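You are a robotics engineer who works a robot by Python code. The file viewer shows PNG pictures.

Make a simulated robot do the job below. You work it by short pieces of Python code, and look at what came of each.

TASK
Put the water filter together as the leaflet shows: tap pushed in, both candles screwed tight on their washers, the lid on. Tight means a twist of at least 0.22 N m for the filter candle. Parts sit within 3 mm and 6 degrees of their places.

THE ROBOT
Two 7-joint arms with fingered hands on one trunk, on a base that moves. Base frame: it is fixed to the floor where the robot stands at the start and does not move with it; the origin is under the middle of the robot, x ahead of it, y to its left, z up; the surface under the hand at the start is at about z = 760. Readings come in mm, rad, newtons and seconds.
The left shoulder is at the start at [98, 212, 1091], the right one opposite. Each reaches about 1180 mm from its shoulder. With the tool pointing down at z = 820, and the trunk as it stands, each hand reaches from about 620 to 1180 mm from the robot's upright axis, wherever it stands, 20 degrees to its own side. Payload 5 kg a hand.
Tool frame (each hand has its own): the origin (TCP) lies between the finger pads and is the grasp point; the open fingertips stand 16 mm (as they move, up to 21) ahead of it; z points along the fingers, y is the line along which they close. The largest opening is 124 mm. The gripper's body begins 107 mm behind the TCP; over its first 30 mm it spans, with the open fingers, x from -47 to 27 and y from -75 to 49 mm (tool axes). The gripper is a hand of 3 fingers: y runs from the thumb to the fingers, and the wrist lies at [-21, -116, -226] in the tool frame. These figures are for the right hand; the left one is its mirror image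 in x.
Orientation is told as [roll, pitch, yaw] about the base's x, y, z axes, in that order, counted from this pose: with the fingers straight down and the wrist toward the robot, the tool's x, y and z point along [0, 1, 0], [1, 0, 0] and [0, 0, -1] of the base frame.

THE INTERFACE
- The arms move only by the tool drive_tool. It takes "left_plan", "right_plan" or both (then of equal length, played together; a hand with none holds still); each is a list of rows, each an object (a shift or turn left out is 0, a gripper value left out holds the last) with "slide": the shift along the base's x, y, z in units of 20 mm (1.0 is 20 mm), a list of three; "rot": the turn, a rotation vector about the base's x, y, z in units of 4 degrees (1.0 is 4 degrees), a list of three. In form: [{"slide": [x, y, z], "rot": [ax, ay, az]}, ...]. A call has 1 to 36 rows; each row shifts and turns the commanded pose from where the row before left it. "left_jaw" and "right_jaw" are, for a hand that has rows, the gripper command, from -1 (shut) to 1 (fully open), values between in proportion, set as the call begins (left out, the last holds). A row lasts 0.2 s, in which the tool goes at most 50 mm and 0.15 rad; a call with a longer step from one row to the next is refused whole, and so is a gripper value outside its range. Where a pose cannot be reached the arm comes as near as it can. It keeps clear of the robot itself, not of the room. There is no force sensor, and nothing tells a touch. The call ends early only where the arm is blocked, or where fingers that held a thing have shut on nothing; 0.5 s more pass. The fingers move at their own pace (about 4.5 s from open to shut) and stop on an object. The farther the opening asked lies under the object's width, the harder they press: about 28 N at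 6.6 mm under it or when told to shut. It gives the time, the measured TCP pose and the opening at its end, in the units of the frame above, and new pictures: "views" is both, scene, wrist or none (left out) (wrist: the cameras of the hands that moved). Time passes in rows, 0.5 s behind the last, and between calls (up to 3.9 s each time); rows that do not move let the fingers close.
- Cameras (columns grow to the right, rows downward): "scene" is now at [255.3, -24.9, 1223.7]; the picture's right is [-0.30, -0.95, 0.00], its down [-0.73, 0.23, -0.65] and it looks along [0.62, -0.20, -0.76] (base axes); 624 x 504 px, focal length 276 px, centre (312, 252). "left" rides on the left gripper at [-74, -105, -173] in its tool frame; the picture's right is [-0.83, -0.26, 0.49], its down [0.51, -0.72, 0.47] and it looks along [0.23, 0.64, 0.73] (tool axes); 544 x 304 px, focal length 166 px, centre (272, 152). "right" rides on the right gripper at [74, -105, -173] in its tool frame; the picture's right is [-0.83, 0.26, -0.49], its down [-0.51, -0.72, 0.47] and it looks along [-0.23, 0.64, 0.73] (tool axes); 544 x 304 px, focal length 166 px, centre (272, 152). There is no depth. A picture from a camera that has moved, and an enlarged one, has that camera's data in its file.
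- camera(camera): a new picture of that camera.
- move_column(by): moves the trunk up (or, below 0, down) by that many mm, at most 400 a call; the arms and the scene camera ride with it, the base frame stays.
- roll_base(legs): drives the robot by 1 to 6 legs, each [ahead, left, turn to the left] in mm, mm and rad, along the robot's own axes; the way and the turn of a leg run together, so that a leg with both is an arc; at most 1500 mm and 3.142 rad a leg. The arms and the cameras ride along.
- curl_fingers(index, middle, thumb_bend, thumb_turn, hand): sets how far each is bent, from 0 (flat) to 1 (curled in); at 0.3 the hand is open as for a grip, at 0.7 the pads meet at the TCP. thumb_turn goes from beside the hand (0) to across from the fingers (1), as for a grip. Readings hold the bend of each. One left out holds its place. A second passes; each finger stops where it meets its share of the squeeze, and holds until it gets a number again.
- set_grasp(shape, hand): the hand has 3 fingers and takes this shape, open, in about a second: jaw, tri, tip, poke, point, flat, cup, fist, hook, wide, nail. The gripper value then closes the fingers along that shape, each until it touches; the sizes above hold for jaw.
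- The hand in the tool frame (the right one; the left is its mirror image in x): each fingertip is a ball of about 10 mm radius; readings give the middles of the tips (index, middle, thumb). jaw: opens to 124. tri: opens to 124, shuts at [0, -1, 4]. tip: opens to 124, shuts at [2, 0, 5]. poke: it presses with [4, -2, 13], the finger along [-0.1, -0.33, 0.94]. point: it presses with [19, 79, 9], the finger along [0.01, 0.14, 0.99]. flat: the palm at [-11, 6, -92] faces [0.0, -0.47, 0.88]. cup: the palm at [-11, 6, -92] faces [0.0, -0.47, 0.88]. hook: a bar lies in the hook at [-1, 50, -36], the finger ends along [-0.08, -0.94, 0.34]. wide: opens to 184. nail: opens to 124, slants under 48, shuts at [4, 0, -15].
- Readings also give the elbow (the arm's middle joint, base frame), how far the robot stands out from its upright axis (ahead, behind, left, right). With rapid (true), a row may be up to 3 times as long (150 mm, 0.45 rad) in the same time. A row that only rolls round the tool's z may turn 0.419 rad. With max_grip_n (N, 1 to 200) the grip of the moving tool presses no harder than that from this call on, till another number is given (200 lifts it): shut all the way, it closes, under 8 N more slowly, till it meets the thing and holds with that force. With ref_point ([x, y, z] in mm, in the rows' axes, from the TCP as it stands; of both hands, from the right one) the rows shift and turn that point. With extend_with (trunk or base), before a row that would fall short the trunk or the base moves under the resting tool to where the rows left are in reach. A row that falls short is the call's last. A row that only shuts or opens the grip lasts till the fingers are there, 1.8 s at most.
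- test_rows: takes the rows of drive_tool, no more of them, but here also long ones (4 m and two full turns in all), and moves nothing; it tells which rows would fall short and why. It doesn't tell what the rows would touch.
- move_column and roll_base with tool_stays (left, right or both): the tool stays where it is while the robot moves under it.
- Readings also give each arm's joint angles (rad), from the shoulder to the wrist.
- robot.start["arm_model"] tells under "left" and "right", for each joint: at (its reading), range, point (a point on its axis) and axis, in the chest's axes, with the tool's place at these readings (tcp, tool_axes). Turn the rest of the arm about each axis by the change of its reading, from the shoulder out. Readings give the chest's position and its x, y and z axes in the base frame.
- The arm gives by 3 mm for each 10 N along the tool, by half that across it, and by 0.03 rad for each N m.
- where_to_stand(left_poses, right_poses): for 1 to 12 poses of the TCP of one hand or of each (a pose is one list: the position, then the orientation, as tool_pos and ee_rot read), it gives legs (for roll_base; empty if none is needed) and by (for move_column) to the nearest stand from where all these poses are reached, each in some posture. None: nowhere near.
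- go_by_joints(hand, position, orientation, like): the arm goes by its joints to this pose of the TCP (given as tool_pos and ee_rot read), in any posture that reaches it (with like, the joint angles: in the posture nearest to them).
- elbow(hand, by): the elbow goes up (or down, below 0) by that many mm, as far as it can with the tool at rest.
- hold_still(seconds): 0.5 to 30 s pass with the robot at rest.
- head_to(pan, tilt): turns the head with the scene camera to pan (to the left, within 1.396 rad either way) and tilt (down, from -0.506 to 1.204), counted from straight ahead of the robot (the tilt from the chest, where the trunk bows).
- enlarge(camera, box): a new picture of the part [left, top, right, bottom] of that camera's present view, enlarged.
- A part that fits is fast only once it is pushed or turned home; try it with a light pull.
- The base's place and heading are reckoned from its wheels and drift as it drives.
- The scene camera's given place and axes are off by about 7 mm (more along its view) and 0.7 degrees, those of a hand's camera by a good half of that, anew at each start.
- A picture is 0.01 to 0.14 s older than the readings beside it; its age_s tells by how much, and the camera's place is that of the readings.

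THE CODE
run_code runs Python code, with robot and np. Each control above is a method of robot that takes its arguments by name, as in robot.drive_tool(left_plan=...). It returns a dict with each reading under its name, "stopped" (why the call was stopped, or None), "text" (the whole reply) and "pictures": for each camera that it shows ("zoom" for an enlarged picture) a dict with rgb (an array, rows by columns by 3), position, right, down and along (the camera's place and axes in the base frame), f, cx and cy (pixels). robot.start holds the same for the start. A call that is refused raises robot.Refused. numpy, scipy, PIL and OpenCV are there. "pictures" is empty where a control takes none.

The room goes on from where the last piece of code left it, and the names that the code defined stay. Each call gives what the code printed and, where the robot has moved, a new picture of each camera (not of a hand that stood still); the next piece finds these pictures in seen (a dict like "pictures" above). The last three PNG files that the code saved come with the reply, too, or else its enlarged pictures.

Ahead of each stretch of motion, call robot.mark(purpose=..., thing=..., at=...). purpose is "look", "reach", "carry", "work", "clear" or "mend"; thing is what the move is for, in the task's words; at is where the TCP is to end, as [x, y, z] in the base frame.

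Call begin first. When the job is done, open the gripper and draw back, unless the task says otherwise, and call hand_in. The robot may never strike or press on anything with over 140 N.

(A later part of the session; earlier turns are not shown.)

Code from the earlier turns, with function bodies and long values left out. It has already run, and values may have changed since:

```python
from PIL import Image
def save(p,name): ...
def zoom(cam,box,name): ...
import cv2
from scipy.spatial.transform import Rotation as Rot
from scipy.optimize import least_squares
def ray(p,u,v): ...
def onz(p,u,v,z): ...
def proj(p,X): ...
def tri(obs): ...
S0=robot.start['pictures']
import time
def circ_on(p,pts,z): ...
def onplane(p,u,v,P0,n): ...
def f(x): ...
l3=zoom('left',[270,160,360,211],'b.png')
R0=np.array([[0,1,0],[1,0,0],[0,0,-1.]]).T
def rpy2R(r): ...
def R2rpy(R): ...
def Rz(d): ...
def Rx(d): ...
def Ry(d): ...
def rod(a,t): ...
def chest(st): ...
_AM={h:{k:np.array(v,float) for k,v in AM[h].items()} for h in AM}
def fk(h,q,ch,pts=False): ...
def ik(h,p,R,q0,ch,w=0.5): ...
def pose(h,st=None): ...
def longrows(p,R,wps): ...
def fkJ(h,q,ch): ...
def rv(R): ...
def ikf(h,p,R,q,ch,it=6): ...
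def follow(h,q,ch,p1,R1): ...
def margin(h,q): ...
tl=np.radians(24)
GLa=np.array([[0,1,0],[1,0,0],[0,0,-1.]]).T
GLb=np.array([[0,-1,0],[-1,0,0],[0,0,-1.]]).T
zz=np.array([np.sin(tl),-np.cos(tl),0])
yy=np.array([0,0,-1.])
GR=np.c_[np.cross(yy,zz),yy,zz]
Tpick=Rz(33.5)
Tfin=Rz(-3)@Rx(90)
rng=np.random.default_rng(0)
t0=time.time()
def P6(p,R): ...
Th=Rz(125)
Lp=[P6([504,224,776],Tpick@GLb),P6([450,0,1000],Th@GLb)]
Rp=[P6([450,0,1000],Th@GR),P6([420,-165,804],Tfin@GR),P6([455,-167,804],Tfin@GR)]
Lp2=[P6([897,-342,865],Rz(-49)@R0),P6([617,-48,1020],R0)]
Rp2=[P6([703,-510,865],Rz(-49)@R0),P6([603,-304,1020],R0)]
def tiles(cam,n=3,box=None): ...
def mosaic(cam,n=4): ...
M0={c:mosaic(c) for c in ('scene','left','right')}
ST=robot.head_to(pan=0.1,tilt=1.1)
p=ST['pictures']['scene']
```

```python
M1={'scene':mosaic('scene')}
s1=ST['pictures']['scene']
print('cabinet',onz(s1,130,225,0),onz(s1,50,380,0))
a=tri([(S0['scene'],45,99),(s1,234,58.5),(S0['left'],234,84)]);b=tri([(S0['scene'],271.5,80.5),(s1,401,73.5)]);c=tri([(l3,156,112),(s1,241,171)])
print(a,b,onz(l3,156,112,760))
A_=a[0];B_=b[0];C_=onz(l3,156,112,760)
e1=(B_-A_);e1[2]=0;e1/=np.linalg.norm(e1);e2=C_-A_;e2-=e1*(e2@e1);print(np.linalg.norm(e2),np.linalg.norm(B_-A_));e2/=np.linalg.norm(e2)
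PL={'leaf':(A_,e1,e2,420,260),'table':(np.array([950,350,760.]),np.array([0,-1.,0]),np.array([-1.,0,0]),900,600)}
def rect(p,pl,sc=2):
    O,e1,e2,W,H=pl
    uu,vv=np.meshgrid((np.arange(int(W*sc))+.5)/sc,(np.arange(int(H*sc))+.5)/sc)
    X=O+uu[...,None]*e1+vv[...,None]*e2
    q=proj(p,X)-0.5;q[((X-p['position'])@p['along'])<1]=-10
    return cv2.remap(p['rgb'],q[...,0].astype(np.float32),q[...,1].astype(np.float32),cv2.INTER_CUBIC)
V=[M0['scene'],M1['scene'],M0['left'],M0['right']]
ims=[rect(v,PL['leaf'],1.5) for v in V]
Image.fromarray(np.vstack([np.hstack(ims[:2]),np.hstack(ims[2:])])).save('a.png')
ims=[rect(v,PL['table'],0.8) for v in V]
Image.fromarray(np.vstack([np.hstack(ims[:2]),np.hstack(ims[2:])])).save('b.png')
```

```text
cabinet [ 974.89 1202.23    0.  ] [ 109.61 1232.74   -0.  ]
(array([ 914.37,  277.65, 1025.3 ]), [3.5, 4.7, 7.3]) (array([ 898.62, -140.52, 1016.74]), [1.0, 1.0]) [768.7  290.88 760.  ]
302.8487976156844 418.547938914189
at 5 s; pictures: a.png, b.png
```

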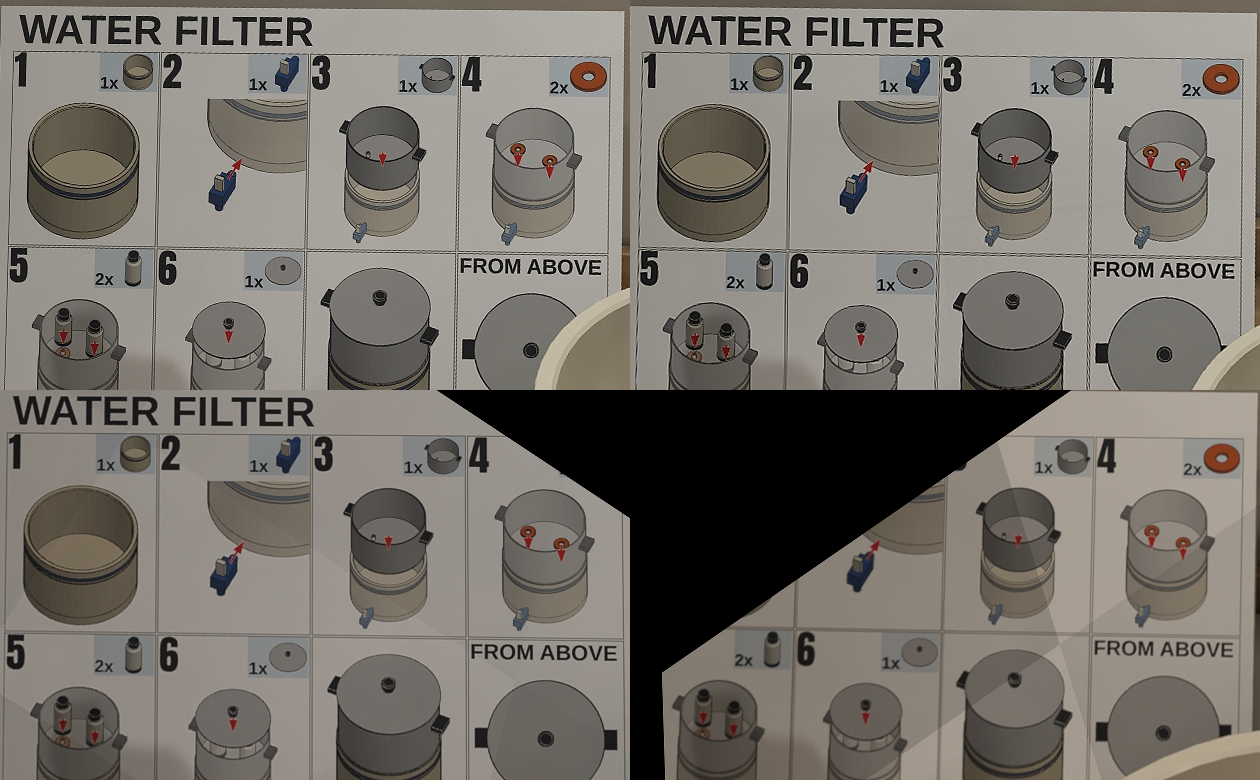

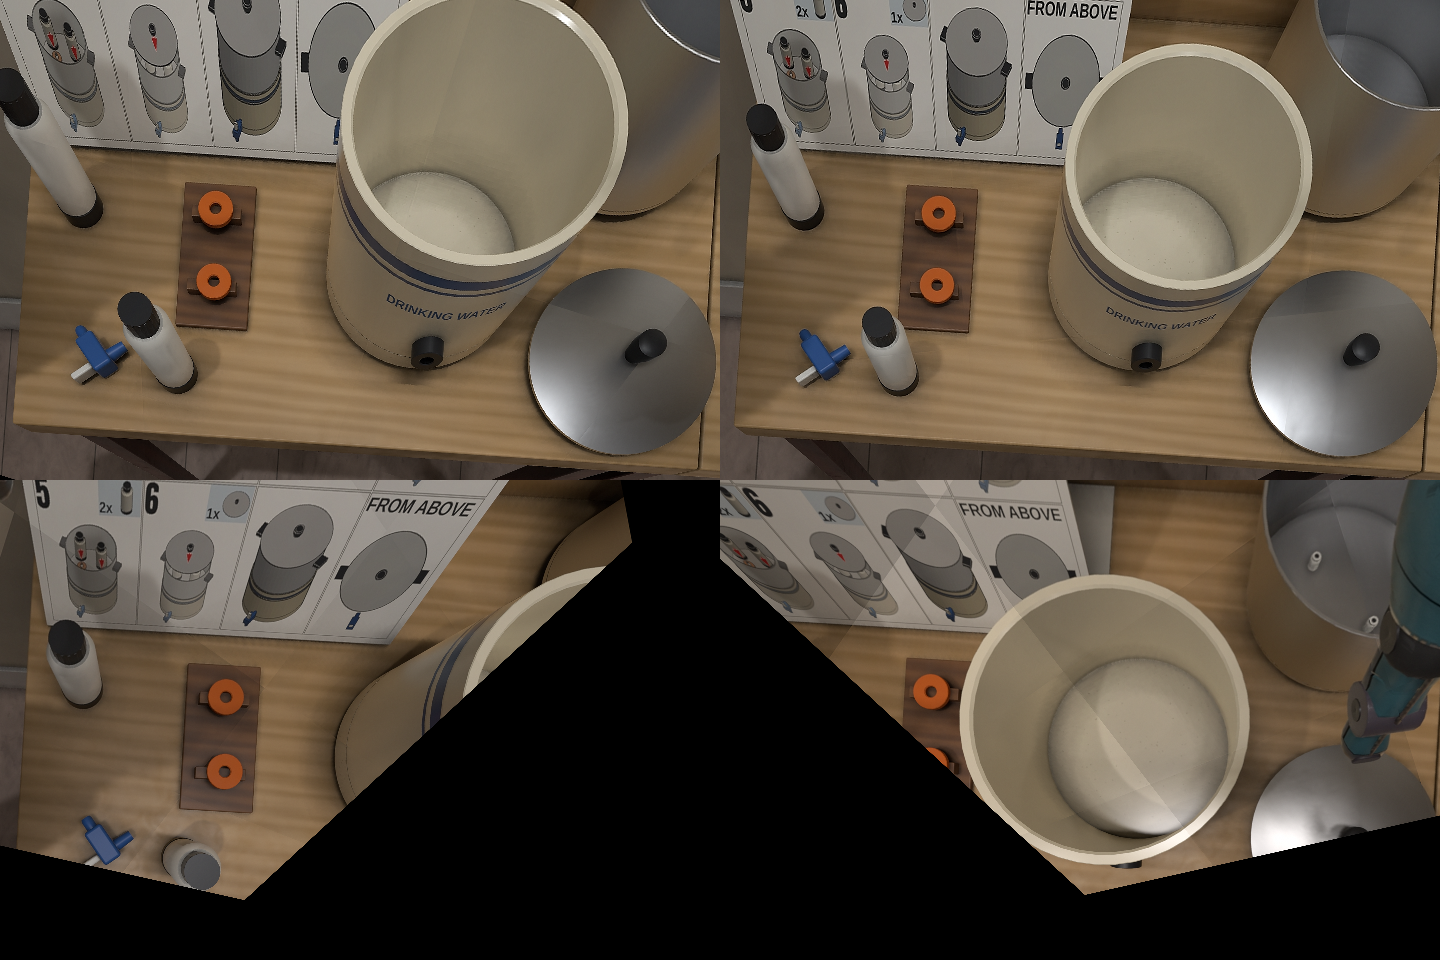

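```python
PL['leaf']=(A_+np.array([-2,8,0])-e2*0,e1,e2,430,305)
def gray(i): return cv2.GaussianBlur(cv2.cvtColor(i,cv2.COLOR_RGB2GRAY).astype(np.float32),(0,0),1.2)
REF=gray(rect(M1['scene'],PL['leaf'],2))
mask=np.zeros(REF.shape,np.uint8);mask[35:-35,45:-45]=255;mask[440:,740:]=0;mask[500:,:90]=0
KP=cv2.goodFeaturesToTrack(REF,70,0.02,45,mask=mask,blockSize=15).reshape(-1,2).astype(int)
def track(v,S=30,h=26):
    raw=rect(v,PL['leaf'],2);g=np.pad(gray(raw),S+h);ok=np.pad(raw.sum(2)>0,S+h);out={}
    for k,(x,y) in enumerate(KP):
        T=REF[y-h:y+h+1,x-h:x+h+1];W=g[y:y+2*(S+h)+1,x:x+2*(S+h)+1]
        c=cv2.matchTemplate(W,T,cv2.TM_CCOEFF_NORMED);j,i=np.unravel_index(c.argmax(),c.shape)
        if c[j,i]<0.88 or min(i,j)<1 or max(i,j)>=2*S: continue
        if not ok[y+j:y+j+2*h+1,x+i:x+i+2*h+1].all(): continue
        dx=0.5*(c[j,i-1]-c[j,i+1])/(c[j,i-1]-2*c[j,i]+c[j,i+1]);dy=0.5*(c[j-1,i]-c[j+1,i])/(c[j-1,i]-2*c[j,i]+c[j+1,i])
        O,a,b,_,_=PL['leaf'];X=O+a*(x+i-S+dx+.5)/2+b*(y+j-S+dy+.5)/2
        out['L%d'%k]=proj(v,X)
    return out
def washers(v):
    out={}
    for nm,c in (('w1',(582,76)),('w2',(672,73))):
        pl=(np.array([c[0]+40,c[1]+40,782.]),np.array([0,-1.,0]),np.array([-1.,0,0]),80,80)
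        im=rect(v,pl,4).astype(float);m=((im[...,0]>1.9*im[...,1])&(im[...,0]>85)).astype(np.uint8)
        cs,_=cv2.findContours(m,cv2.RETR_EXTERNAL,cv2.CHAIN_APPROX_NONE)
        if not cs: continue
        cc=max(cs,key=cv2.contourArea);A=cv2.contourArea(cc)/16
        (x,y),r_=cv2.minEnclosingCircle(cc)
        if A<1200 or A/(np.pi*r_**2/16)<0.86: continue
        mm=cv2.moments(cc);X=pl[0]+pl[1]*(mm['m10']/mm['m00']+.5)/4+pl[2]*(mm['m01']/mm['m00']+.5)/4
        out[nm]=proj(v,X)
    return out
VIEWS=[]
def addview(v,w=True):
    v['obs']=track(v)
    if w: v['obs'].update(washers(v))
    VIEWS.append(v);print(v['cam'],len(v['obs']),[k for k in v['obs'] if k[0]!='L'])
for v in V: addview(v)
CAL={c:np.zeros(6) for c in ('scene','left','right')}
def axes(v): return np.c_[v['right'],v['down'],v['along']]
def corr(v,d=None,cam=None):
    if d is None: d=CAL[cam or v['cam']]+v.get('d',0)
    A=axes(v);B=A@Rot.from_rotvec(d[3:]).as_matrix();o=dict(v)
    o['position']=v['position']+A@d[:3];o['right'],o['down'],o['along']=B.T
    return o
from scipy.sparse import lil_matrix
def BA():
    cams=list(CAL);names=sorted({k for v in VIEWS for k in v['obs']});names=[k for k in names if sum(k in v['obs'] for v in VIEWS)>=2]
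    X0=np.array([tri([(corr(v),*v['obs'][k]) for v in VIEWS if k in v['obs']])[0] for k in names]);nv=len(VIEWS)
    idx=[[i for i,k in enumerate(names) if k in v['obs']] for v in VIEWS];uv=[np.array([v['obs'][names[i]] for i in ii]).reshape(-1,2) for v,ii in zip(VIEWS,idx)]
    sg={'scene':np.r_[4,4,7,[.007]*3],'left':np.r_[2.3,2.3,4,[.004]*3],'right':np.r_[2.3,2.3,4,[.004]*3]}
    def f(x):
        c=x[:18].reshape(3,6);d=x[18:18+6*nv].reshape(nv,6);X=X0+x[18+6*nv:].reshape(-1,3);res=[x[:18+6*nv]]
        for j,v in enumerate(VIEWS):
            if not idx[j]: continue
            e=((proj(corr(v,c[cams.index(v['cam'])]*sg[v['cam']]+d[j]*v.get('sd',SD)),X[idx[j]])-uv[j])/0.5).ravel()
            res.append(np.sign(e)*np.sqrt(8*np.log1p(e*e/8)))
        return np.concatenate(res)
    s=least_squares(f,np.zeros(18+6*nv+X0.size),max_nfev=60);x=s.x
    cov=np.linalg.inv(s.jac.T@s.jac);sd=np.sqrt(np.diag(cov))
    for i,c in enumerate(cams):
        CAL[c]=x[6*i:6*i+6]*sg[c];print(c,CAL[c][:3],np.degrees(CAL[c][3:]),'sd',sd[6*i:6*i+3]*sg[c][:3])
    for j,v in enumerate(VIEWS): v['d']=x[18+6*j:24+6*j]*v.get('sd',SD)
    print('view devs',np.round(np.linalg.norm(x[18:18+6*nv].reshape(nv,6),axis=1),1),'rms',np.sqrt(np.mean(s.fun**2)))
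    global PTS
    PTS=dict(zip(names,X0+x[18+6*nv:].reshape(-1,3)))
    for i,k in enumerate(names):
        if k[0]!='L': print(k,PTS[k],sd[18+6*nv+3*i:21+6*nv+3*i])
SD=np.r_[.5,.5,.5,.0015,.0015,.0015]
BA()
ch=chest(ST)
ql,e,tr,P=follow('left',ST['left_joint angles'],ch,np.array([504,224,776.]),Tpick@GLb);print('pick',ql,e,tr,P[3],P[5])
for yaw in (100,115,130,145):
  for roll in (0,20):
    T=Rz(yaw)@Rx(roll);p=np.array([440,-20,1020.])
    q1,e1_,t1,P1=follow('left',ql,ch,p,T@GLb);q2,e2_,t2,P2=follow('right',ST['right_joint angles'],ch,p,T@GR);q3,e3,t3,P3=follow('right',q2,ch,np.array([425,-167,804.]),Tfin@GR)
    print(yaw,roll,np.round([e1_,e2_,e3,t1,t2,t3],1),q1,q2,q3,P2[3],P3[3])
```

```text
scene 19 ['w1', 'w2']
scene 11 ['w1', 'w2']
left 66 ['w1', 'w2']
right 46 ['w2']
scene [ 3.85 -2.07 -3.12] [ 0.2  -0.24 -0.31] sd [1.72 2.34 2.47]
left [ 0.02 -0.74  5.95] [ 0.06 -0.14  0.08] sd [1.93 1.77 2.66]
right [-1.08  0.21 -4.46] [-0.07 -0.04 -0.03] sd [1.59 1.71 2.54]
view devs [0.4 0.2 0.3 0.2] rms 0.22243354235678023
w1 [587.65  77.43 777.79] [2.35 1.93 3.63]
w2 [676.03  75.98 778.17] [2.6  1.97 3.66]
pick [ 1.03  0.86 -0.96  1.8   1.63 -1.68 -1.76] 0.15276090707835888 3.201439316698197 [ 274.55  555.03 1034.28] [ 612.25  270.15 1001.6 ]
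100 0 [  0.1 110.4  22.1   2.1   3.4   2.5] [ 1.2   0.65 -0.87  2.4   1.22 -1.45  0.05] [ 0.09  0.14 -0.32  2.48 -2.83  1.15 -0.24] [ 0.21 -0.37  0.4   2.4  -2.61  1.97  1.24] [ -49.63 -268.27  826.25] [ 10.94 -51.4  840.54]
100 20 [ 0.  89.9  9.4  1.9  3.2  1.5] [ 1.21  0.66 -0.87  2.22  1.55 -1.4   0.04] [ 0.75  0.32 -0.54  2.48 -2.45  1.98  0.51] [ 0.12 -0.11  0.25  2.4  -2.44  1.8   1.49] [ 248.55 -342.47  869.8 ] [ -33.57 -166.01  821.6 ]
115 0 [ 0.3 86.8 21.5  2.4  2.7  2.1] [ 1.18  0.64 -0.88  2.47  1.04 -1.51  0.33] [ 0.35  0.67 -0.4   2.48 -2.33  1.05 -0.09] [ 0.08  0.08  0.15  2.4  -2.35  1.66  1.64] [  74.97 -496.34  904.52] [ -51.1  -256.21  825.28]
115 20 [ 0.2 69.3 10.   2.2  2.9  1.7] [ 1.17  0.71 -0.85  2.32  1.38 -1.33  0.31] [ 0.73  0.5  -0.46  2.48 -2.14  1.79  0.29] [ 0.09  0.07  0.15  2.4  -2.36  1.67  1.64] [ 231.25 -428.44  898.88] [ -50.4  -250.39  824.6 ]
130 0 [12.4 50.3 21.5  2.8  2.5  2.3] [ 1.18  0.59 -0.9   2.48  0.88 -1.63  0.58] [ 0.44  0.8  -0.4   2.48 -2.02  1.07 -0.26] [ 0.06  0.27  0.06  2.4  -2.29  1.51  1.78] [ 108.58 -545.56  949.54] [ -54.8  -340.84  842.3 ]
130 20 [ 0.2 39.5 11.   2.6  2.7  2. ] [ 1.13  0.74 -0.84  2.41  1.17 -1.33  0.61] [ 0.74  0.64 -0.46  2.48 -1.95  1.67  0.09] [ 0.07  0.23  0.08  2.4  -2.3   1.54  1.76] [ 223.8  -483.92  931.69] [ -55.07 -324.12  837.88]
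145 0 [24.5  9.9 20.2  3.2  2.3  2.6] [ 1.19  0.51 -0.93  2.48  0.74 -1.81  0.82] [ 0.53  0.88 -0.43  2.48 -1.82  1.1  -0.42] [ 0.06  0.41 -0.01  2.4  -2.26  1.4   1.88] [ 133.86 -571.39  982.06] [ -49.31 -402.08  863.29]
145 20 [ 6.1  6.  10.7  3.   2.5  2.3] [ 1.09  0.72 -0.83  2.48  0.97 -1.41  0.88] [ 0.77  0.72 -0.48  2.48 -1.81  1.62 -0.11] [ 0.06  0.34  0.02  2.4  -2.27  1.45  1.84] [ 226.09 -513.57  957.42] [ -52.72 -374.17  852.75]
at 5 s; pictures: none, as the robot has not moved
```

```python
_rect0=rect
def track(v,S=30,h=26):
    raw=rect(v,PL['leaf'],2);vv=dict(v);vv['rgb']=np.full_like(v['rgb'],255)
    g=np.pad(gray(raw),S+h);ok=np.pad(rect(vv,PL['leaf'],2)[...,0]>250,S+h);out={}
    for k,(x,y) in enumerate(KP):
        T=REF[y-h:y+h+1,x-h:x+h+1];W=g[y:y+2*(S+h)+1,x:x+2*(S+h)+1]
        c=cv2.matchTemplate(W,T,cv2.TM_CCOEFF_NORMED);j,i=np.unravel_index(c.argmax(),c.shape)
        if c[j,i]<0.88 or min(i,j)<1 or max(i,j)>=2*S: continue
        if not ok[y+j:y+j+2*h+1,x+i:x+i+2*h+1].all(): continue
        dx=0.5*(c[j,i-1]-c[j,i+1])/(c[j,i-1]-2*c[j,i]+c[j,i+1]);dy=0.5*(c[j-1,i]-c[j+1,i])/(c[j-1,i]-2*c[j,i]+c[j+1,i])
        O,a,b,_,_=PL['leaf'];X=O+a*(x+i-S+dx+.5)/2+b*(y+j-S+dy+.5)/2
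        out['L%d'%k]=proj(v,X)
    return out
VIEWS=[]
for v in V: addview(v)
BA()
pL,RL=pose('left');pR,RR=pose('right')
for p,yaw,roll in [([500,40,1040],130,10),([480,60,1020],135,15)]:
    T=Rz(yaw)@Rx(roll);p=np.array(p,float)
    q1,e1_,t1,P1=follow('left',ql,ch,p,T@GLb);q2,e2_,t2,P2=follow('right',ST['right_joint angles'],ch,p-(T@GR)[:,2]*70,T@GR);q3,e3,t3,P3=follow('right',q2,ch,np.array([425,-167,804.]),Tfin@GR)
    print(yaw,roll,np.round([e1_,e2_,e3,t1,t2,t3],1),q1,q2,q3,P2[3],P3[3])
    print(robot.test_rows(left_plan=longrows(pL,RL,[([504,224,850],Tpick@GLb),([504,224,776],Tpick@GLb),([504,224,920],Tpick@GLb),(p,T@GLb),(p,T@GLb)]),
       right_plan=longrows(pR,RR,[(pR,RR)]*3+[(p-(T@GR)[:,2]*70,T@GR),(p,T@GR)]))['text'])
    print(robot.test_rows(right_plan=longrows(pR,RR,[(p-(T@GR)[:,2]*70,T@GR),(p,T@GR),([415,-165,870],Tfin@GR),([420,-165,804],Tfin@GR),([455,-167,804],Tfin@GR)]))['text'])
```

```text
scene 65 ['w1', 'w2']
scene 67 ['w1', 'w2']
left 66 ['w1', 'w2']
right 46 ['w2']
scene [ 3.76 -1.86 -3.  ] [ 0.21 -0.24 -0.29] sd [1.58 1.98 2.38]
left [ 0.15 -0.68  5.8 ] [ 0.08 -0.11  0.09] sd [1.85 1.69 2.57]
right [-1.33  0.07 -4.6 ] [-0.1  -0.06 -0.03] sd [1.43 1.64 2.43]
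view devs [0.3 0.2 0.3 0.3] rms 0.20443658518011767
w1 [587.26  77.32 778.39] [2.26 1.91 3.38]
w2 [675.5   75.85 778.82] [2.45 1.95 3.39]
130 10 [ 0.2 34.8 20.3  2.5  2.6  2.1] [ 1.2   0.81 -0.79  2.36  1.2  -1.38  0.46] [ 0.72  0.71 -0.42  2.48 -1.95  1.45 -0.01] [ 0.06  0.27  0.06  2.4  -2.29  1.51  1.78] [ 208.56 -512.72  948.39] [ -54.77 -341.82  842.57]
right hand would fall short: row 4, 5 (row 4: joint 4 at its end (1 is at the shoulder); short by 42.0 mm and 0.262 rad; another posture of the arm reaches the last pose; with extend_with the robot looks for a place from which the rows are in reach)
left fingertips at the last pose, as now bent (base frame): [[538.0, -20.0, 1037.0], [557.0, -5.0, 1032.0], [453.0, 95.0, 1038.0]]
right fingertips at the last pose, as now bent (base frame): [[500.0, 31.0, 969.0], [478.0, 43.0, 970.0], [510.0, 50.0, 1111.0]]
right hand would fall short: row 1, 2, 3, 4 (row 1: joint 4 at its end (1 is at the shoulder); short by 38.0 mm and 0.244 rad; another posture of the arm reaches the last pose; with extend_with the robot looks for a place from which the rows are in reach)
right fingertips at the last pose, as now bent (base frame): [[452.0, -96.0, 797.0], [475.0, -96.0, 807.0], [452.0, -239.0, 802.0]]
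135 15 [ 0.1 24.4 17.   2.6  2.6  2.1] [ 1.1   0.91 -0.76  2.4   1.2  -1.29  0.53] [ 0.76  0.65 -0.47  2.48 -1.94  1.58  0.  ] [ 0.07  0.25  0.07  2.4  -2.3   1.53  1.77] [ 229.08 -488.56  937.78] [ -55.01 -331.9   839.87]
right hand would fall short: row 4 (row 4: joint 4 at its end (1 is at the shoulder); short by 29.0 mm and 0.175 rad; another posture of the arm reaches the last pose; with extend_with the robot looks for a place from which the rows are in reach)
left fingertips at the last pose, as now bent (base frame): [[523.0, 3.0, 1018.0], [540.0, 20.0, 1011.0], [428.0, 111.0, 1018.0]]
right fingertips at the last pose, as now bent (base frame): [[476.0, 47.0, 950.0], [453.0, 57.0, 951.0], [494.0, 75.0, 1089.0]]
right hand would fall short: row 1, 3, 4 (row 1: joint 4 at its end (1 is at the shoulder); short by 25.0 mm and 0.14 rad; another posture of the arm reaches the last pose; with extend_with the robot looks for a place from which the rows are in reach)
right fingertips at the last pose, as now bent (base frame): [[452.0, -96.0, 797.0], [475.0, -96.0, 807.0], [452.0, -239.0, 802.0]]
at 5 s; pictures: scene
```

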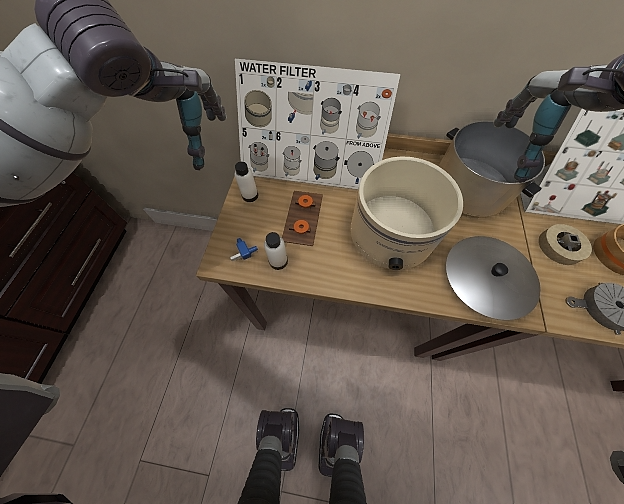

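```python
robot.mark(purpose='reach',thing='tap',at=[504,224,860])
ST=robot.roll_base(legs=[[-150,0,0]]);print(ST['text'])
for v in VIEWS: v['stand']=0
STAND=1
OFF={0:np.zeros(3),1:np.zeros(3)}
PIV=np.array([600,-100,0.])
def corr(v,d=None,cam=None,off=None):
    if d is None: d=CAL[cam or v['cam']]+v.get('d',0)
    if off is None: off=OFF[v.get('stand',STAND)]
    A=axes(v);B=A@Rot.from_rotvec(d[3:]).as_matrix();o=dict(v);W=rod(np.array([0,0,1.]),off[2])
    o['position']=W@(v['position']+A@d[:3]-PIV)+PIV+np.r_[off[:2],0];o['right'],o['down'],o['along']=(W@B).T
    return o
def addview(v,w=True):
    v['obs']=track(v);v.setdefault('stand',STAND)
    if w: v['obs'].update(washers(v))
    VIEWS.append(v);print(v['cam'],len(v['obs']),[k for k in v['obs'] if k[0]!='L'])
def BA():
    cams=list(CAL);names=sorted({k for v in VIEWS for k in v['obs']});names=[k for k in names if sum(k in v['obs'] for v in VIEWS)>=2]
    X0=np.array([tri([(corr(v),*v['obs'][k]) for v in VIEWS if k in v['obs']])[0] for k in names]);nv=len(VIEWS)
    idx=[np.array([i for i,k in enumerate(names) if k in v['obs']],int) for v in VIEWS];uv=[np.array([v['obs'][names[i]] for i in ii]).reshape(-1,2) for v,ii in zip(VIEWS,idx)]
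    sg={'scene':np.r_[4,4,7,[.007]*3],'left':np.r_[2.3,2.3,4,[.004]*3],'right':np.r_[2.3,2.3,4,[.004]*3]};so=np.array([15,15,.03])
    n0=18+6*nv;n1=n0+3*STAND;N=n1+X0.size;x=np.zeros(N)
    def fv(j,x,dX=0):
        v=VIEWS[j];c=cams.index(v['cam']);st=v['stand']
        off=x[n0+3*st:n0+3*st+3]*so if st<STAND else np.zeros(3)
        X=X0+x[n1:].reshape(-1,3)
        return ((proj(corr(v,x[6*c:6*c+6]*sg[v['cam']]+x[18+6*j:24+6*j]*v.get('sd',SD),off=off),X[idx[j]]+dX)-uv[j])/0.5).ravel()
    for it in range(12):
        H=np.zeros((N,N));g=np.zeros(N);H[np.arange(n1),np.arange(n1)]=1;g[:n1]=x[:n1];H+=1e-6*np.eye(N);rms=[]
        for j,v in enumerate(VIEWS):
            if not len(idx[j]): rms.append(0);continue
            e=fv(j,x);J=np.zeros((len(e),N));c=cams.index(v['cam']);st=v['stand']
            cols=list(range(6*c,6*c+6))+list(range(18+6*j,24+6*j))+(list(range(n0+3*st,n0+3*st+3)) if st<STAND else [])
            for k in cols:
                y=x.copy();y[k]+=1e-4;J[:,k]=(fv(j,y)-e)/1e-4
            for a in range(3):
                J[np.arange(len(e)),n1+3*np.repeat(idx[j],2)+a]=(fv(j,x,np.eye(3)[a]*1e-3)-e)/1e-3
            w=1/(1+e*e/8) if it>1 else np.ones(len(e))
            H+=J.T@(J*w[:,None]);g+=J.T@(w*e);rms.append(np.sqrt(np.mean(e*e))*.5)
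        x-=np.linalg.solve(H,g)
    sd=np.sqrt(np.diag(np.linalg.inv(H)))
    for i,c in enumerate(cams):
        CAL[c]=x[6*i:6*i+6]*sg[c];print(c,CAL[c][:3],np.degrees(CAL[c][3:]),'sd',sd[6*i:6*i+3]*sg[c][:3])
    for j,v in enumerate(VIEWS): v['d']=x[18+6*j:24+6*j]*v.get('sd',SD)
    for st in range(STAND): OFF[st]=x[n0+3*st:n0+3*st+3]*so
    OFF[STAND]=np.zeros(3);print('off',{k:o*[1,1,57.3] for k,o in OFF.items()})
    print('view devs',np.round(np.linalg.norm(x[18:n0].reshape(nv,6),axis=1),1),'rms',np.array(rms))
    global PTS
    PTS=dict(zip(names,X0+x[n1:].reshape(-1,3)))
    for i,k in enumerate(names):
        if k[0]!='L': print(k,PTS[k],sd[n1+3*i:n1+3+3*i])
M2={c:mosaic(c) for c in ('scene','left','right')}
for v in M2.values(): addview(v)
BA()
```

```text
clock: 6.9
left_tool_pos: [481.4, 267.8, 1027.0]
left_ee_rot: [0.0, 0.0, 0.002]
left_finger_gap: 123.8
left_shape: jaw
left_bend: [0.3, 0.3, 0.3, 0.97]
left_fingertips: [[-9.3, 70.8, 4.4], [15.8, 70.7, 5.1], [-0.2, -71.8, 2.6]]
left_joint angles: [1.049, 1.002, -0.579, 2.244, 0.792, -1.553, 0.857]
left_elbow: [101.2, 603.2, 1092.7]
right_tool_pos: [492.9, -334.3, 1048.6]
right_ee_rot: [0.0, 0.002, 0.002]
right_finger_gap: 123.7
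right_shape: jaw
right_bend: [0.3, 0.3, 0.3, 0.97]
right_fingertips: [[10.0, 70.3, 3.7], [-15.9, 71.7, 5.1], [-0.2, -71.9, 2.2]]
right_joint angles: [1.129, 1.196, -0.644, 2.183, -2.197, 1.386, -2.327]
right_elbow: [64.9, -647.8, 1164.6]
trunk travel left (down, up): [-480.0, 83.0]
robot x, y, heading: [-153.3, 0.8, 0.001]
stands out: [737.0, 260.0, 699.0, 742.0]
chest position: [-110.1, 0.3, 1297.7]
chest axes: [[0.9251, 0.0012, -0.3798], [-0.0013, 1.0, 0.0], [0.3798, 0.0005, 0.9251]]
head pan, tilt: [0.099, 1.098]
scene 65 ['w1', 'w2']
left 63 ['w1', 'w2']
right 40 ['w1', 'w2']
scene [ 3.59 -2.06 -3.18] [ 0.22 -0.25 -0.28] sd [1.53 1.82 2.28]
left [ 0.64 -0.48  5.24] [ 0.08 -0.09  0.11] sd [1.82 1.61 2.5 ]
right [-1.73 -0.41 -4.47] [-0.08 -0.03 -0.04] sd [1.37 1.59 2.35]
off {0: array([ 1.79,  0.2 , -0.09]), 1: array([0., 0., 0.])}
view devs [0.3 0.4 1.  1.2 0.6 0.9 1.1] rms [0.1  0.07 0.09 0.12 0.1  0.13 0.13]
w1 [588.88  77.59 779.25] [2.49 1.96 3.26]
w2 [677.05  75.99 779.58] [2.76 2.04 3.26]
at 7 s; pictures: scene, right, left, 147_zoom.png, 148_zoom.png, 149_zoom.png
```

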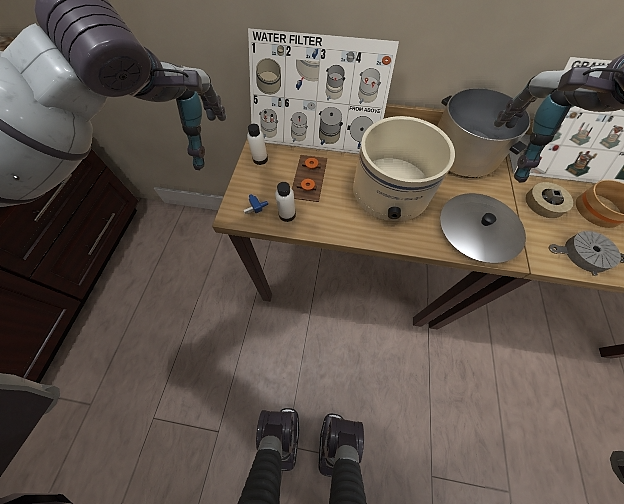

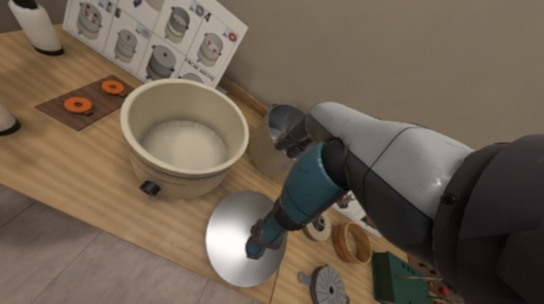

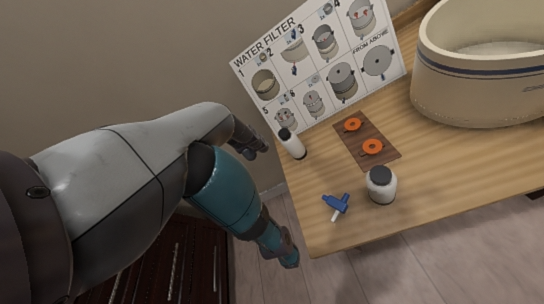

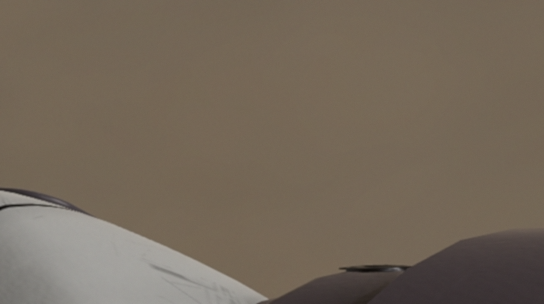

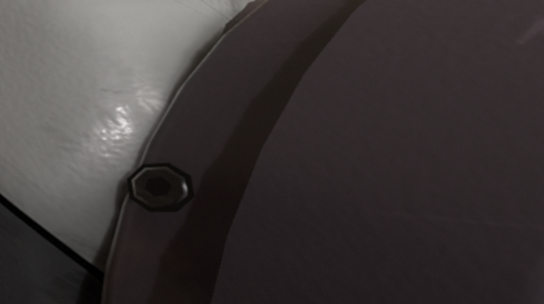

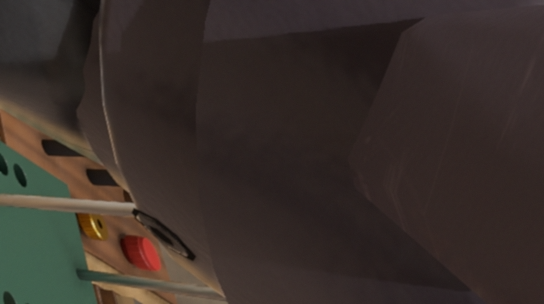

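```python
def virt(v,X,half=50,N=400,up=(0,0,1.),c=True):
    v=corr(v) if c else v;X=np.array(X,float);a=X-v['position'];D=np.linalg.norm(a);a/=D
    r_=np.cross(a,up);r_/=np.linalg.norm(r_);d=np.cross(a,r_);f=N/2*D/half
    uu,vv=np.meshgrid(np.arange(N)+.5-N/2,np.arange(N)+.5-N/2)
    q=proj(v,v['position']+a+uu[...,None]/f*r_+vv[...,None]/f*d)-.5
    im=cv2.remap(v['rgb'],q[...,0].astype(np.float32),q[...,1].astype(np.float32),cv2.INTER_CUBIC)
    return dict(rgb=im,position=v['position'],right=r_,down=d,along=a,f=f,cx=N/2,cy=N/2)
def draw(v,lines,col=(0,255,0),gain=1.0):
    im=np.clip(255*(v['rgb']/255.)**(1/gain),0,255).astype(np.uint8).copy()
    for L in lines:
        q=proj(v,np.array(L,float))-.5;cv2.polylines(im,[np.round(q*16).astype(np.int32)],False,col,1,cv2.LINE_AA,4)
    return im
def grid(ims,name,nc=3):
    ims=list(ims)
    while len(ims)%nc and len(ims)>nc: ims.append(np.zeros_like(ims[0]))
    Image.fromarray(np.vstack([np.hstack(ims[i:i+nc]) for i in range(0,len(ims),nc)])).save(name)
def circle(c,r_,n=(0,0,1.),k=48):
    n=np.array(n,float);a=np.cross(n,[0,1,0.] if abs(n[1])<.9 else [1,0,0.]);a/=np.linalg.norm(a);b=np.cross(n,a);t=np.linspace(0,2*np.pi,k+1)[:,None]
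    return np.array(c,float)+r_*(np.cos(t)*a+np.sin(t)*b)
def boxl(c,h):
    c=np.array(c,float);h=np.array(h,float)
    P=[(-1,-1,-1),(1,-1,-1),(1,1,-1),(-1,1,-1),(-1,-1,-1),(-1,-1,1),(1,-1,1),(1,-1,-1),(1,-1,1),(1,1,1),(1,1,-1),(1,1,1),(-1,1,1),(-1,1,-1),(-1,1,1),(-1,-1,1)]
    return c+np.array(P)*h
def rays(v,uv):
    uv=np.array(uv,float);d=v['along']+np.outer((uv[:,0]-v['cx'])/v['f'],v['right'])+np.outer((uv[:,1]-v['cy'])/v['f'],v['down'])
    return d/np.linalg.norm(d,axis=1)[:,None]
TP=np.array([21,11,11,7,41,-9,7.5,5.5,36.])
def tapsdf(X,tp):
    q=np.abs(X)-(tp[:3]-2.5);b=np.linalg.norm(np.maximum(q,0),axis=-1)+np.minimum(q.max(-1),0)-2.5
    st=np.maximum(np.hypot(X[...,1],X[...,2])-tp[3],np.maximum(X[...,0]-tp[4],-X[...,0]))
    rr=tp[6]+(tp[7]-tp[6])*(-X[...,1]-11)/25
    sp=np.maximum(np.hypot(X[...,0]-tp[5],X[...,2])-rr,np.maximum(-X[...,1]-tp[8],X[...,1]))
    return np.minimum(b,np.minimum(st,sp))
def taplines(p,T,tp=None):
    tp=TP if tp is None else tp
    L=[boxl([0,0,0],tp[:3]),circle([tp[4],0,0],tp[3],(1,0,0)),circle([tp[0],0,0],tp[3],(1,0,0)),circle([tp[5],-tp[8],0],tp[7],(0,1,0)),boxl([-13,25,0],[3.7,14,8])]
    return [p+l@T.T for l in L]
def bluecont(v,step=6):
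    im=cv2.GaussianBlur(v['rgb'].astype(np.float32),(0,0),1.0);m=((im[...,2]-im[...,0])>v.get('thr',4)).astype(np.uint8)
    cs,_=cv2.findContours(m,cv2.RETR_EXTERNAL,cv2.CHAIN_APPROX_NONE)
    return max(cs,key=cv2.contourArea).reshape(-1,2)[::step]+.5
def fittap(obs,p,T,shape=False,flat=False):
    ts=np.arange(-50,50,0.5);D=[(v['position'],rays(v,uv)) for v,uv in obs]
    XX=np.vstack([o+d[:,None,:]*(((p-o)@d.T)[:,None]+ts)[...,None] for o,d in D])
    def f(x):
        R=Rot.from_rotvec(x[3:6]/50).as_matrix()@T;tp=TP+x[6:] if shape else TP
        return np.r_[tapsdf((XX-p-x[:3])@R,tp).min(1),x[3:5]*(10 if flat else 0),0.02*x]
    s=least_squares(f,np.zeros(15 if shape else 6),loss='soft_l1',f_scale=0.3,diff_step=None,x_scale=1.0)
    s=least_squares(f,s.x,loss='cauchy',f_scale=0.3)
    return p+s.x[:3],Rot.from_rotvec(s.x[3:6]/50).as_matrix()@T,(TP+s.x[6:] if shape else TP),np.median(np.abs(s.fun))
vs=[virt(v,[501,221,771],50) for v in (M0['scene'],M1['scene'],M2['scene'],M0['left'],M2['left'])]
ptap,Ttap,TP,e=fittap([(v,bluecont(v)) for v in vs],np.array([501,221,771.]),Rz(33.5),True,True)
print(ptap,Rot.from_matrix(Ttap).as_euler('xyz',degrees=True),TP,e)
grid([draw(v,taplines(ptap,Ttap),gain=1.3) for v in vs],'a.png')
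vs=[virt(v,[478,-168,803],40) for v in (M0['scene'],M1['scene'],M2['scene'],M2['right'],M0['right'])]
grid([draw(v,[],gain=2) for v in vs],'b.png');vsock=vs
```

```text
[502.94 222.19 772.61] [ 0.01 -0.   34.15] [22.   11.45 11.54  6.52 37.09 -9.89  7.37  5.47 34.06] 0.19385087951185564
at 7 s; pictures: a.png, b.png
```

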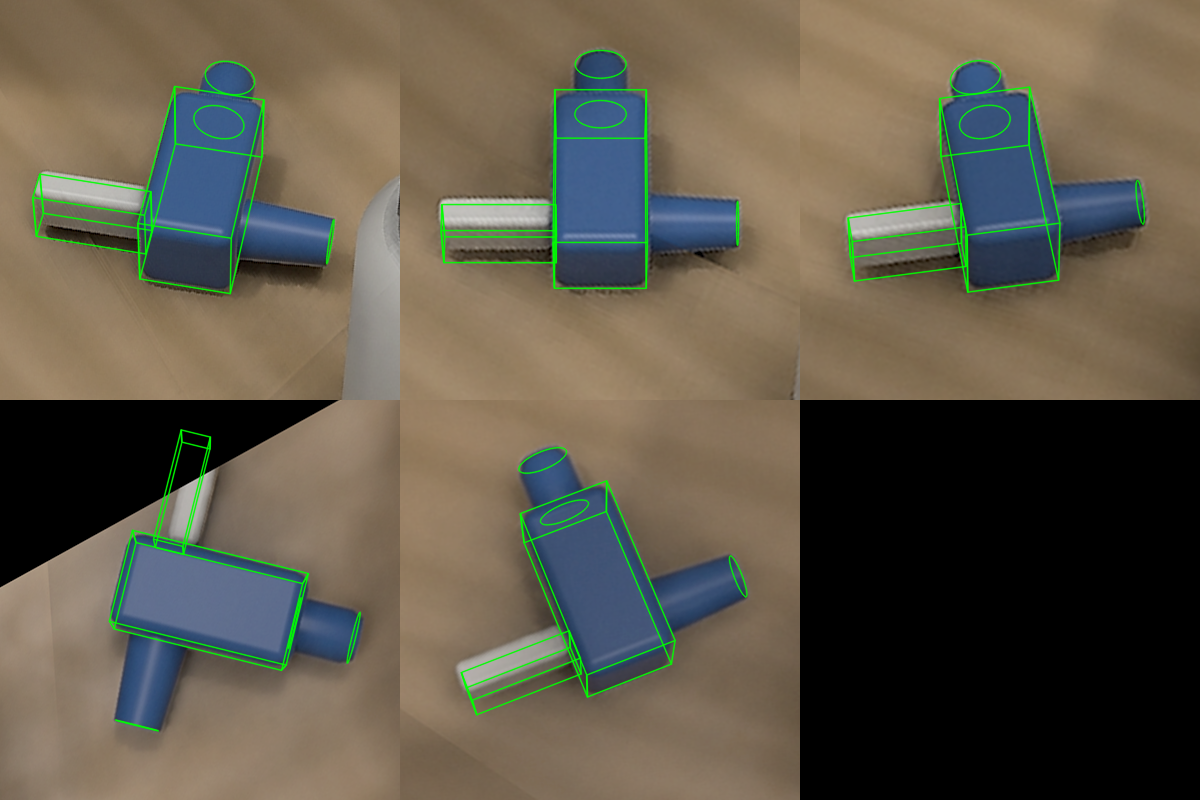

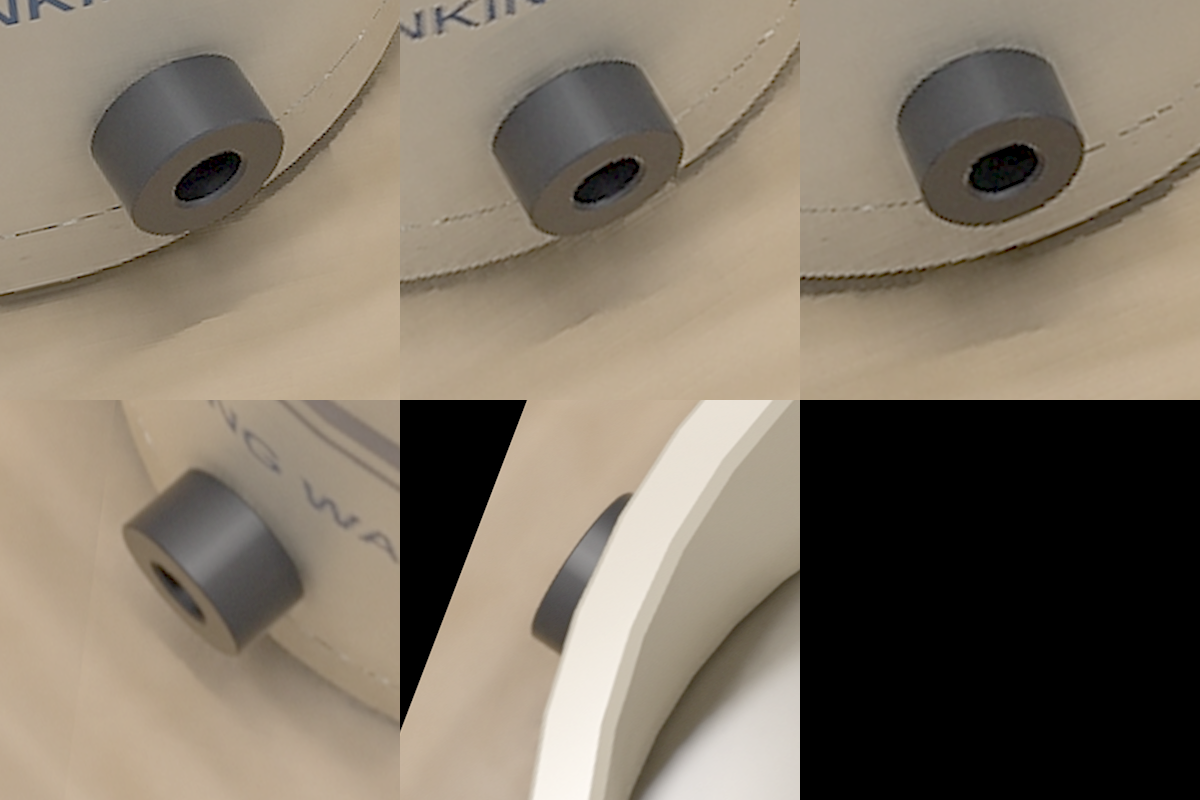

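```python
from scipy.spatial.transform import Slerp
from scipy.ndimage import gaussian_filter1d
def mkpath(p,R,wps,v,w):
    P=[np.array(p,float)]+[np.array(a,float) for a,b in wps];Rs=[R]
    for a,b in wps: Rs.append(Rs[-1] if b is None else b)
    d=[max(np.linalg.norm(P[i+1]-P[i])/v,Rot.from_matrix(Rs[i+1]@Rs[i].T).magnitude()/w,1e-3) for i in range(len(wps))]
    return np.array(P),Rs,np.r_[0,np.cumsum(d)]
def mkrows(P,Rs,t,n):
    wt=np.ones(n)
    if n>=4: wt[0]=0.55;wt[-1]=0.45
    s=np.minimum(np.r_[0,np.cumsum(wt)]/wt.sum()*t[-1],t[-1])
    X=np.c_[[np.interp(s,t,P[:,k]) for k in range(3)]].T;Q=Slerp(t,Rot.from_matrix(np.array(Rs)))(s).as_matrix()
    return longrows(X[0],Q[0],list(zip(X[1:],Q[1:])))
def plan(left=None,right=None,v=38,w=0.135,nmin=1,frm=None):
    ps={h:mkpath(*((frm or {}).get(h) or pose(h)),wp,v,w) for h,wp in (('left',left),('right',right)) if wp}
    T=max(x[2][-1] for x in ps.values());n=int(np.ceil(T));n=max(nmin,n+1 if n>=3 else n)
    return {h+'_plan':mkrows(*x,n) for h,x in ps.items()}
def show(hs=('left','right')):
    print('t',ST['clock'],'stopped',ST['stopped'])
    for h in hs: print(h,ST[h+'_tool_pos'],np.degrees(ST[h+'_ee_rot']),'gap',ST[h+'_finger_gap'],ST[h+'_fingertips'],'\n   q',ST[h+'_joint angles'],'elb',ST[h+'_elbow'])
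def go(left=None,right=None,lg=None,rg=None,v=38,w=0.135,nmin=1,test=True,frm=None,**kw):
    global ST
    pl=plan(left,right,v,w,nmin,frm);n=len(next(iter(pl.values())))
    for k in range(0,n,36):
        part={a:b[k:k+36] for a,b in pl.items()}
        if test:
            t=robot.test_rows(**part)['text']
            if 'fall short' in t: print('NOT RUN',t);raise RuntimeError('short')
        if lg is not None: part['left_jaw']=float(np.clip(lg/62-1,-1,1))
        if rg is not None: part['right_jaw']=float(np.clip(rg/62-1,-1,1))
        ST=robot.drive_tool(**part,**kw)
        if ST['stopped']: break
    show([h for h,x in (('left',left),('right',right)) if x])
    if ST['stopped']: print(ST['text'][:600]);raise RuntimeError('stopped')
def grip(lg=None,rg=None,n=1,**kw):
    global ST
    a={}
    if lg is not None: a.update(left_plan=[{}]*n,left_jaw=float(np.clip(lg/62-1,-1,1)))
    if rg is not None: a.update(right_plan=[{}]*n,right_jaw=float(np.clip(rg/62-1,-1,1)))
    ST=robot.drive_tool(**a,**kw);show([h for h,x in (('left',lg),('right',rg)) if x is not None])
ch=chest(ST);pL,RL=pose('left');pR,RR=pose('right')
Tpick=Rz(34.15);gL=ptap+Tpick@[7.5,1.5,7]
ql,e,tr,P=follow('left',ST['left_joint angles'],ch,gL,Tpick@GLb);print('pick',ql,e,tr,P[3],P[5])
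for p,yaw,roll in [([400,0,1000],130,10),([420,20,990],135,0)]:
    T=Rz(yaw)@Rx(roll);p=np.array(p,float)
    q1,e1_,t1,P1=follow('left',ql,ch,p,T@GLb);q2,e2_,t2,P2=follow('right',ST['right_joint angles'],ch,p-(T@GR)[:,2]*80,T@GR);q3,e3,t3,P3=follow('right',q2,ch,np.array([425,-167,804.]),Tfin@GR)
    print(yaw,roll,np.round([e1_,e2_,e3,t1,t2,t3],1),q1,q2,q3,P2[3],P3[3])
    print(robot.test_rows(left_plan=longrows(pL,RL,[(gL+[0,0,60],Tpick@GLb),(gL,Tpick@GLb),(gL+[0,0,150],Tpick@GLb),(p+T@[7.5,1.5,7],T@GLb),(p+T@[7.5,1.5,7],T@GLb)]),
       right_plan=longrows(pR,RR,[(pR,RR)]*3+[(p-(T@GR)[:,2]*80,T@GR),(p,T@GR)]))['text'])
    print(robot.test_rows(right_plan=longrows(pR,RR,[(p-(T@GR)[:,2]*80,T@GR),(p,T@GR),([415,-165,870],Tfin@GR),([420,-165,804],Tfin@GR),([455,-167,804],Tfin@GR)]))['text'])
```

```text
pick [ 1.25  0.65 -1.    1.34  1.61 -1.79 -1.95] 0.15230365732787762 3.4610503024953903 [ 223.15  476.26 1042.9 ] [ 616.03  275.01 1005.23]
130 10 [0.2 0.1 0.  2.7 2.5 2.1] [ 1.2   0.69 -0.86  2.22  1.1  -1.35  0.4 ] [ 0.61  0.85 -0.37  2.45 -1.96  1.29 -0.1 ] [ 0.41  0.33 -0.06  2.1  -2.26  1.49  1.84] [  11.7  -562.16  979.41] [ -48.28 -364.13  837.32]
every row is in reach
left fingertips at the last pose, as now bent (base frame): [[433.0, -56.0, 1004.0], [452.0, -40.0, 998.0], [349.0, 60.0, 1004.0]]
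right fingertips at the last pose, as now bent (base frame): [[399.0, -8.0, 929.0], [377.0, 4.0, 929.0], [410.0, 11.0, 1070.0]]
every row is in reach
right fingertips at the last pose, as now bent (base frame): [[451.0, -95.0, 797.0], [475.0, -95.0, 806.0], [451.0, -238.0, 802.0]]
135 0 [0.2 0.1 0.  2.9 2.3 2.4] [ 1.18  0.68 -0.86  2.25  0.89 -1.45  0.43] [ 0.54  0.82 -0.39  2.34 -1.92  1.08 -0.38] [ 0.4   0.3  -0.04  2.1  -2.28  1.52  1.82] [  -7.57 -552.9   963.69] [ -48.92 -350.65  832.93]
every row is in reach
left fingertips at the last pose, as now bent (base frame): [[457.0, -33.0, 992.0], [475.0, -15.0, 991.0], [363.0, 75.0, 994.0]]
right fingertips at the last pose, as now bent (base frame): [[429.0, 21.0, 919.0], [406.0, 31.0, 918.0], [420.0, 23.0, 1062.0]]
every row is in reach
right fingertips at the last pose, as now bent (base frame): [[451.0, -95.0, 797.0], [475.0, -95.0, 806.0], [451.0, -238.0, 802.0]]
at 7 s; pictures: scene
```

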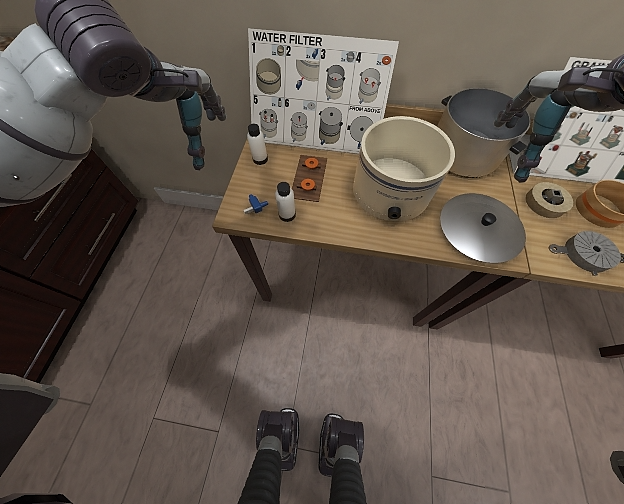

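```python
Th=Rz(133);ph=np.array([415,10,1000.])
robot.mark(purpose='reach',thing='tap',at=gL.tolist())
go(left=[(gL+[0,0,150],Rz(-128)@R0),(gL+[0,0,105],Tpick@GLb),(gL+[0,0,40],None)],right=[(ph-(Th@GR)[:,2]*85,Th@GR)],lg=80,rg=52)
M3={c:mosaic(c) for c in ('scene','left','right')}
for v in M3.values(): addview(v)
BA()
vs=[virt(v,ptap,50) for v in (M0['scene'],M1['scene'],M2['scene'],M0['left'],M2['left'],M3['left'])]
ptap,Ttap,tp,e=fittap([(v,bluecont(v)) for v in vs[:5]],ptap,Ttap,False,True)
print(ptap,Rot.from_matrix(Ttap).as_euler('xyz',degrees=True),e)
def tips(h,st=None):
    st=st or ST;p,R=pose(h,st);return p+np.array(st[h+'_fingertips'])@R.T
def balls(v,P,r_=10): return [circle(c,r_,(c-v['position'])/np.linalg.norm(c-v['position'])) for c in P]
vs=[virt(v,ptap+[0,0,25],90,500) for v in M3.values()]
grid([draw(v,taplines(ptap,Ttap)+balls(v,tips('left')),gain=1.4) for v in vs],'a.png')
```

```text
t 11.8 stopped None
left [508.3, 227.2, 818.5] [   0.      0.   -145.93] gap 81.4 [[-9.1, 49.2, 4.8], [15.4, 49.0, 4.7], [0.0, -49.8, 4.2]] 
   q [1.358, 0.702, -1.126, 1.393, 1.73, -1.749, -1.908] elb [233.8, 494.4, 1081.9]
right [380.7, -67.6, 1000.5] [-74.48  89.67 172.75] gap 52.3 [[8.1, 35.7, 5.2], [-14.4, 36.3, 5.1], [-0.2, -36.7, 4.1]] 
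   q [0.517, 0.874, -0.368, 2.382, -1.922, 1.051, -0.321] elb [-15.4, -572.7, 978.4]
scene 65 ['w1', 'w2']
left 0 []
right 51 ['w1']
scene [ 3.85 -2.77 -1.84] [ 0.31 -0.17 -0.21] sd [1.32 1.22 1.89]
left [ 1.26 -2.34  6.24] [ 0.2  -0.07  0.14] sd [1.47 1.22 1.8 ]
right [-0.61 -0.78 -3.17] [-0.05  0.07  0.04] sd [0.91 0.83 1.46]
off {0: array([ 1.63, -0.2 , -0.07]), 1: array([0., 0., 0.])}
view devs [0.6 0.2 1.2 1.5 0.8 1.1 0.8 0.2 0.  1.2] rms [0.1  0.07 0.1  0.14 0.1  0.14 0.13 0.1  0.   0.14]
w1 [591.04  75.79 779.51] [1.52 1.46 2.02]
w2 [679.22  74.05 779.82] [1.74 1.48 2.01]
[505.39 220.48 772.56] [ 0.01  0.   34.04] 0.18581926481765576
at 12 s; pictures: scene, right, left, a.png
```

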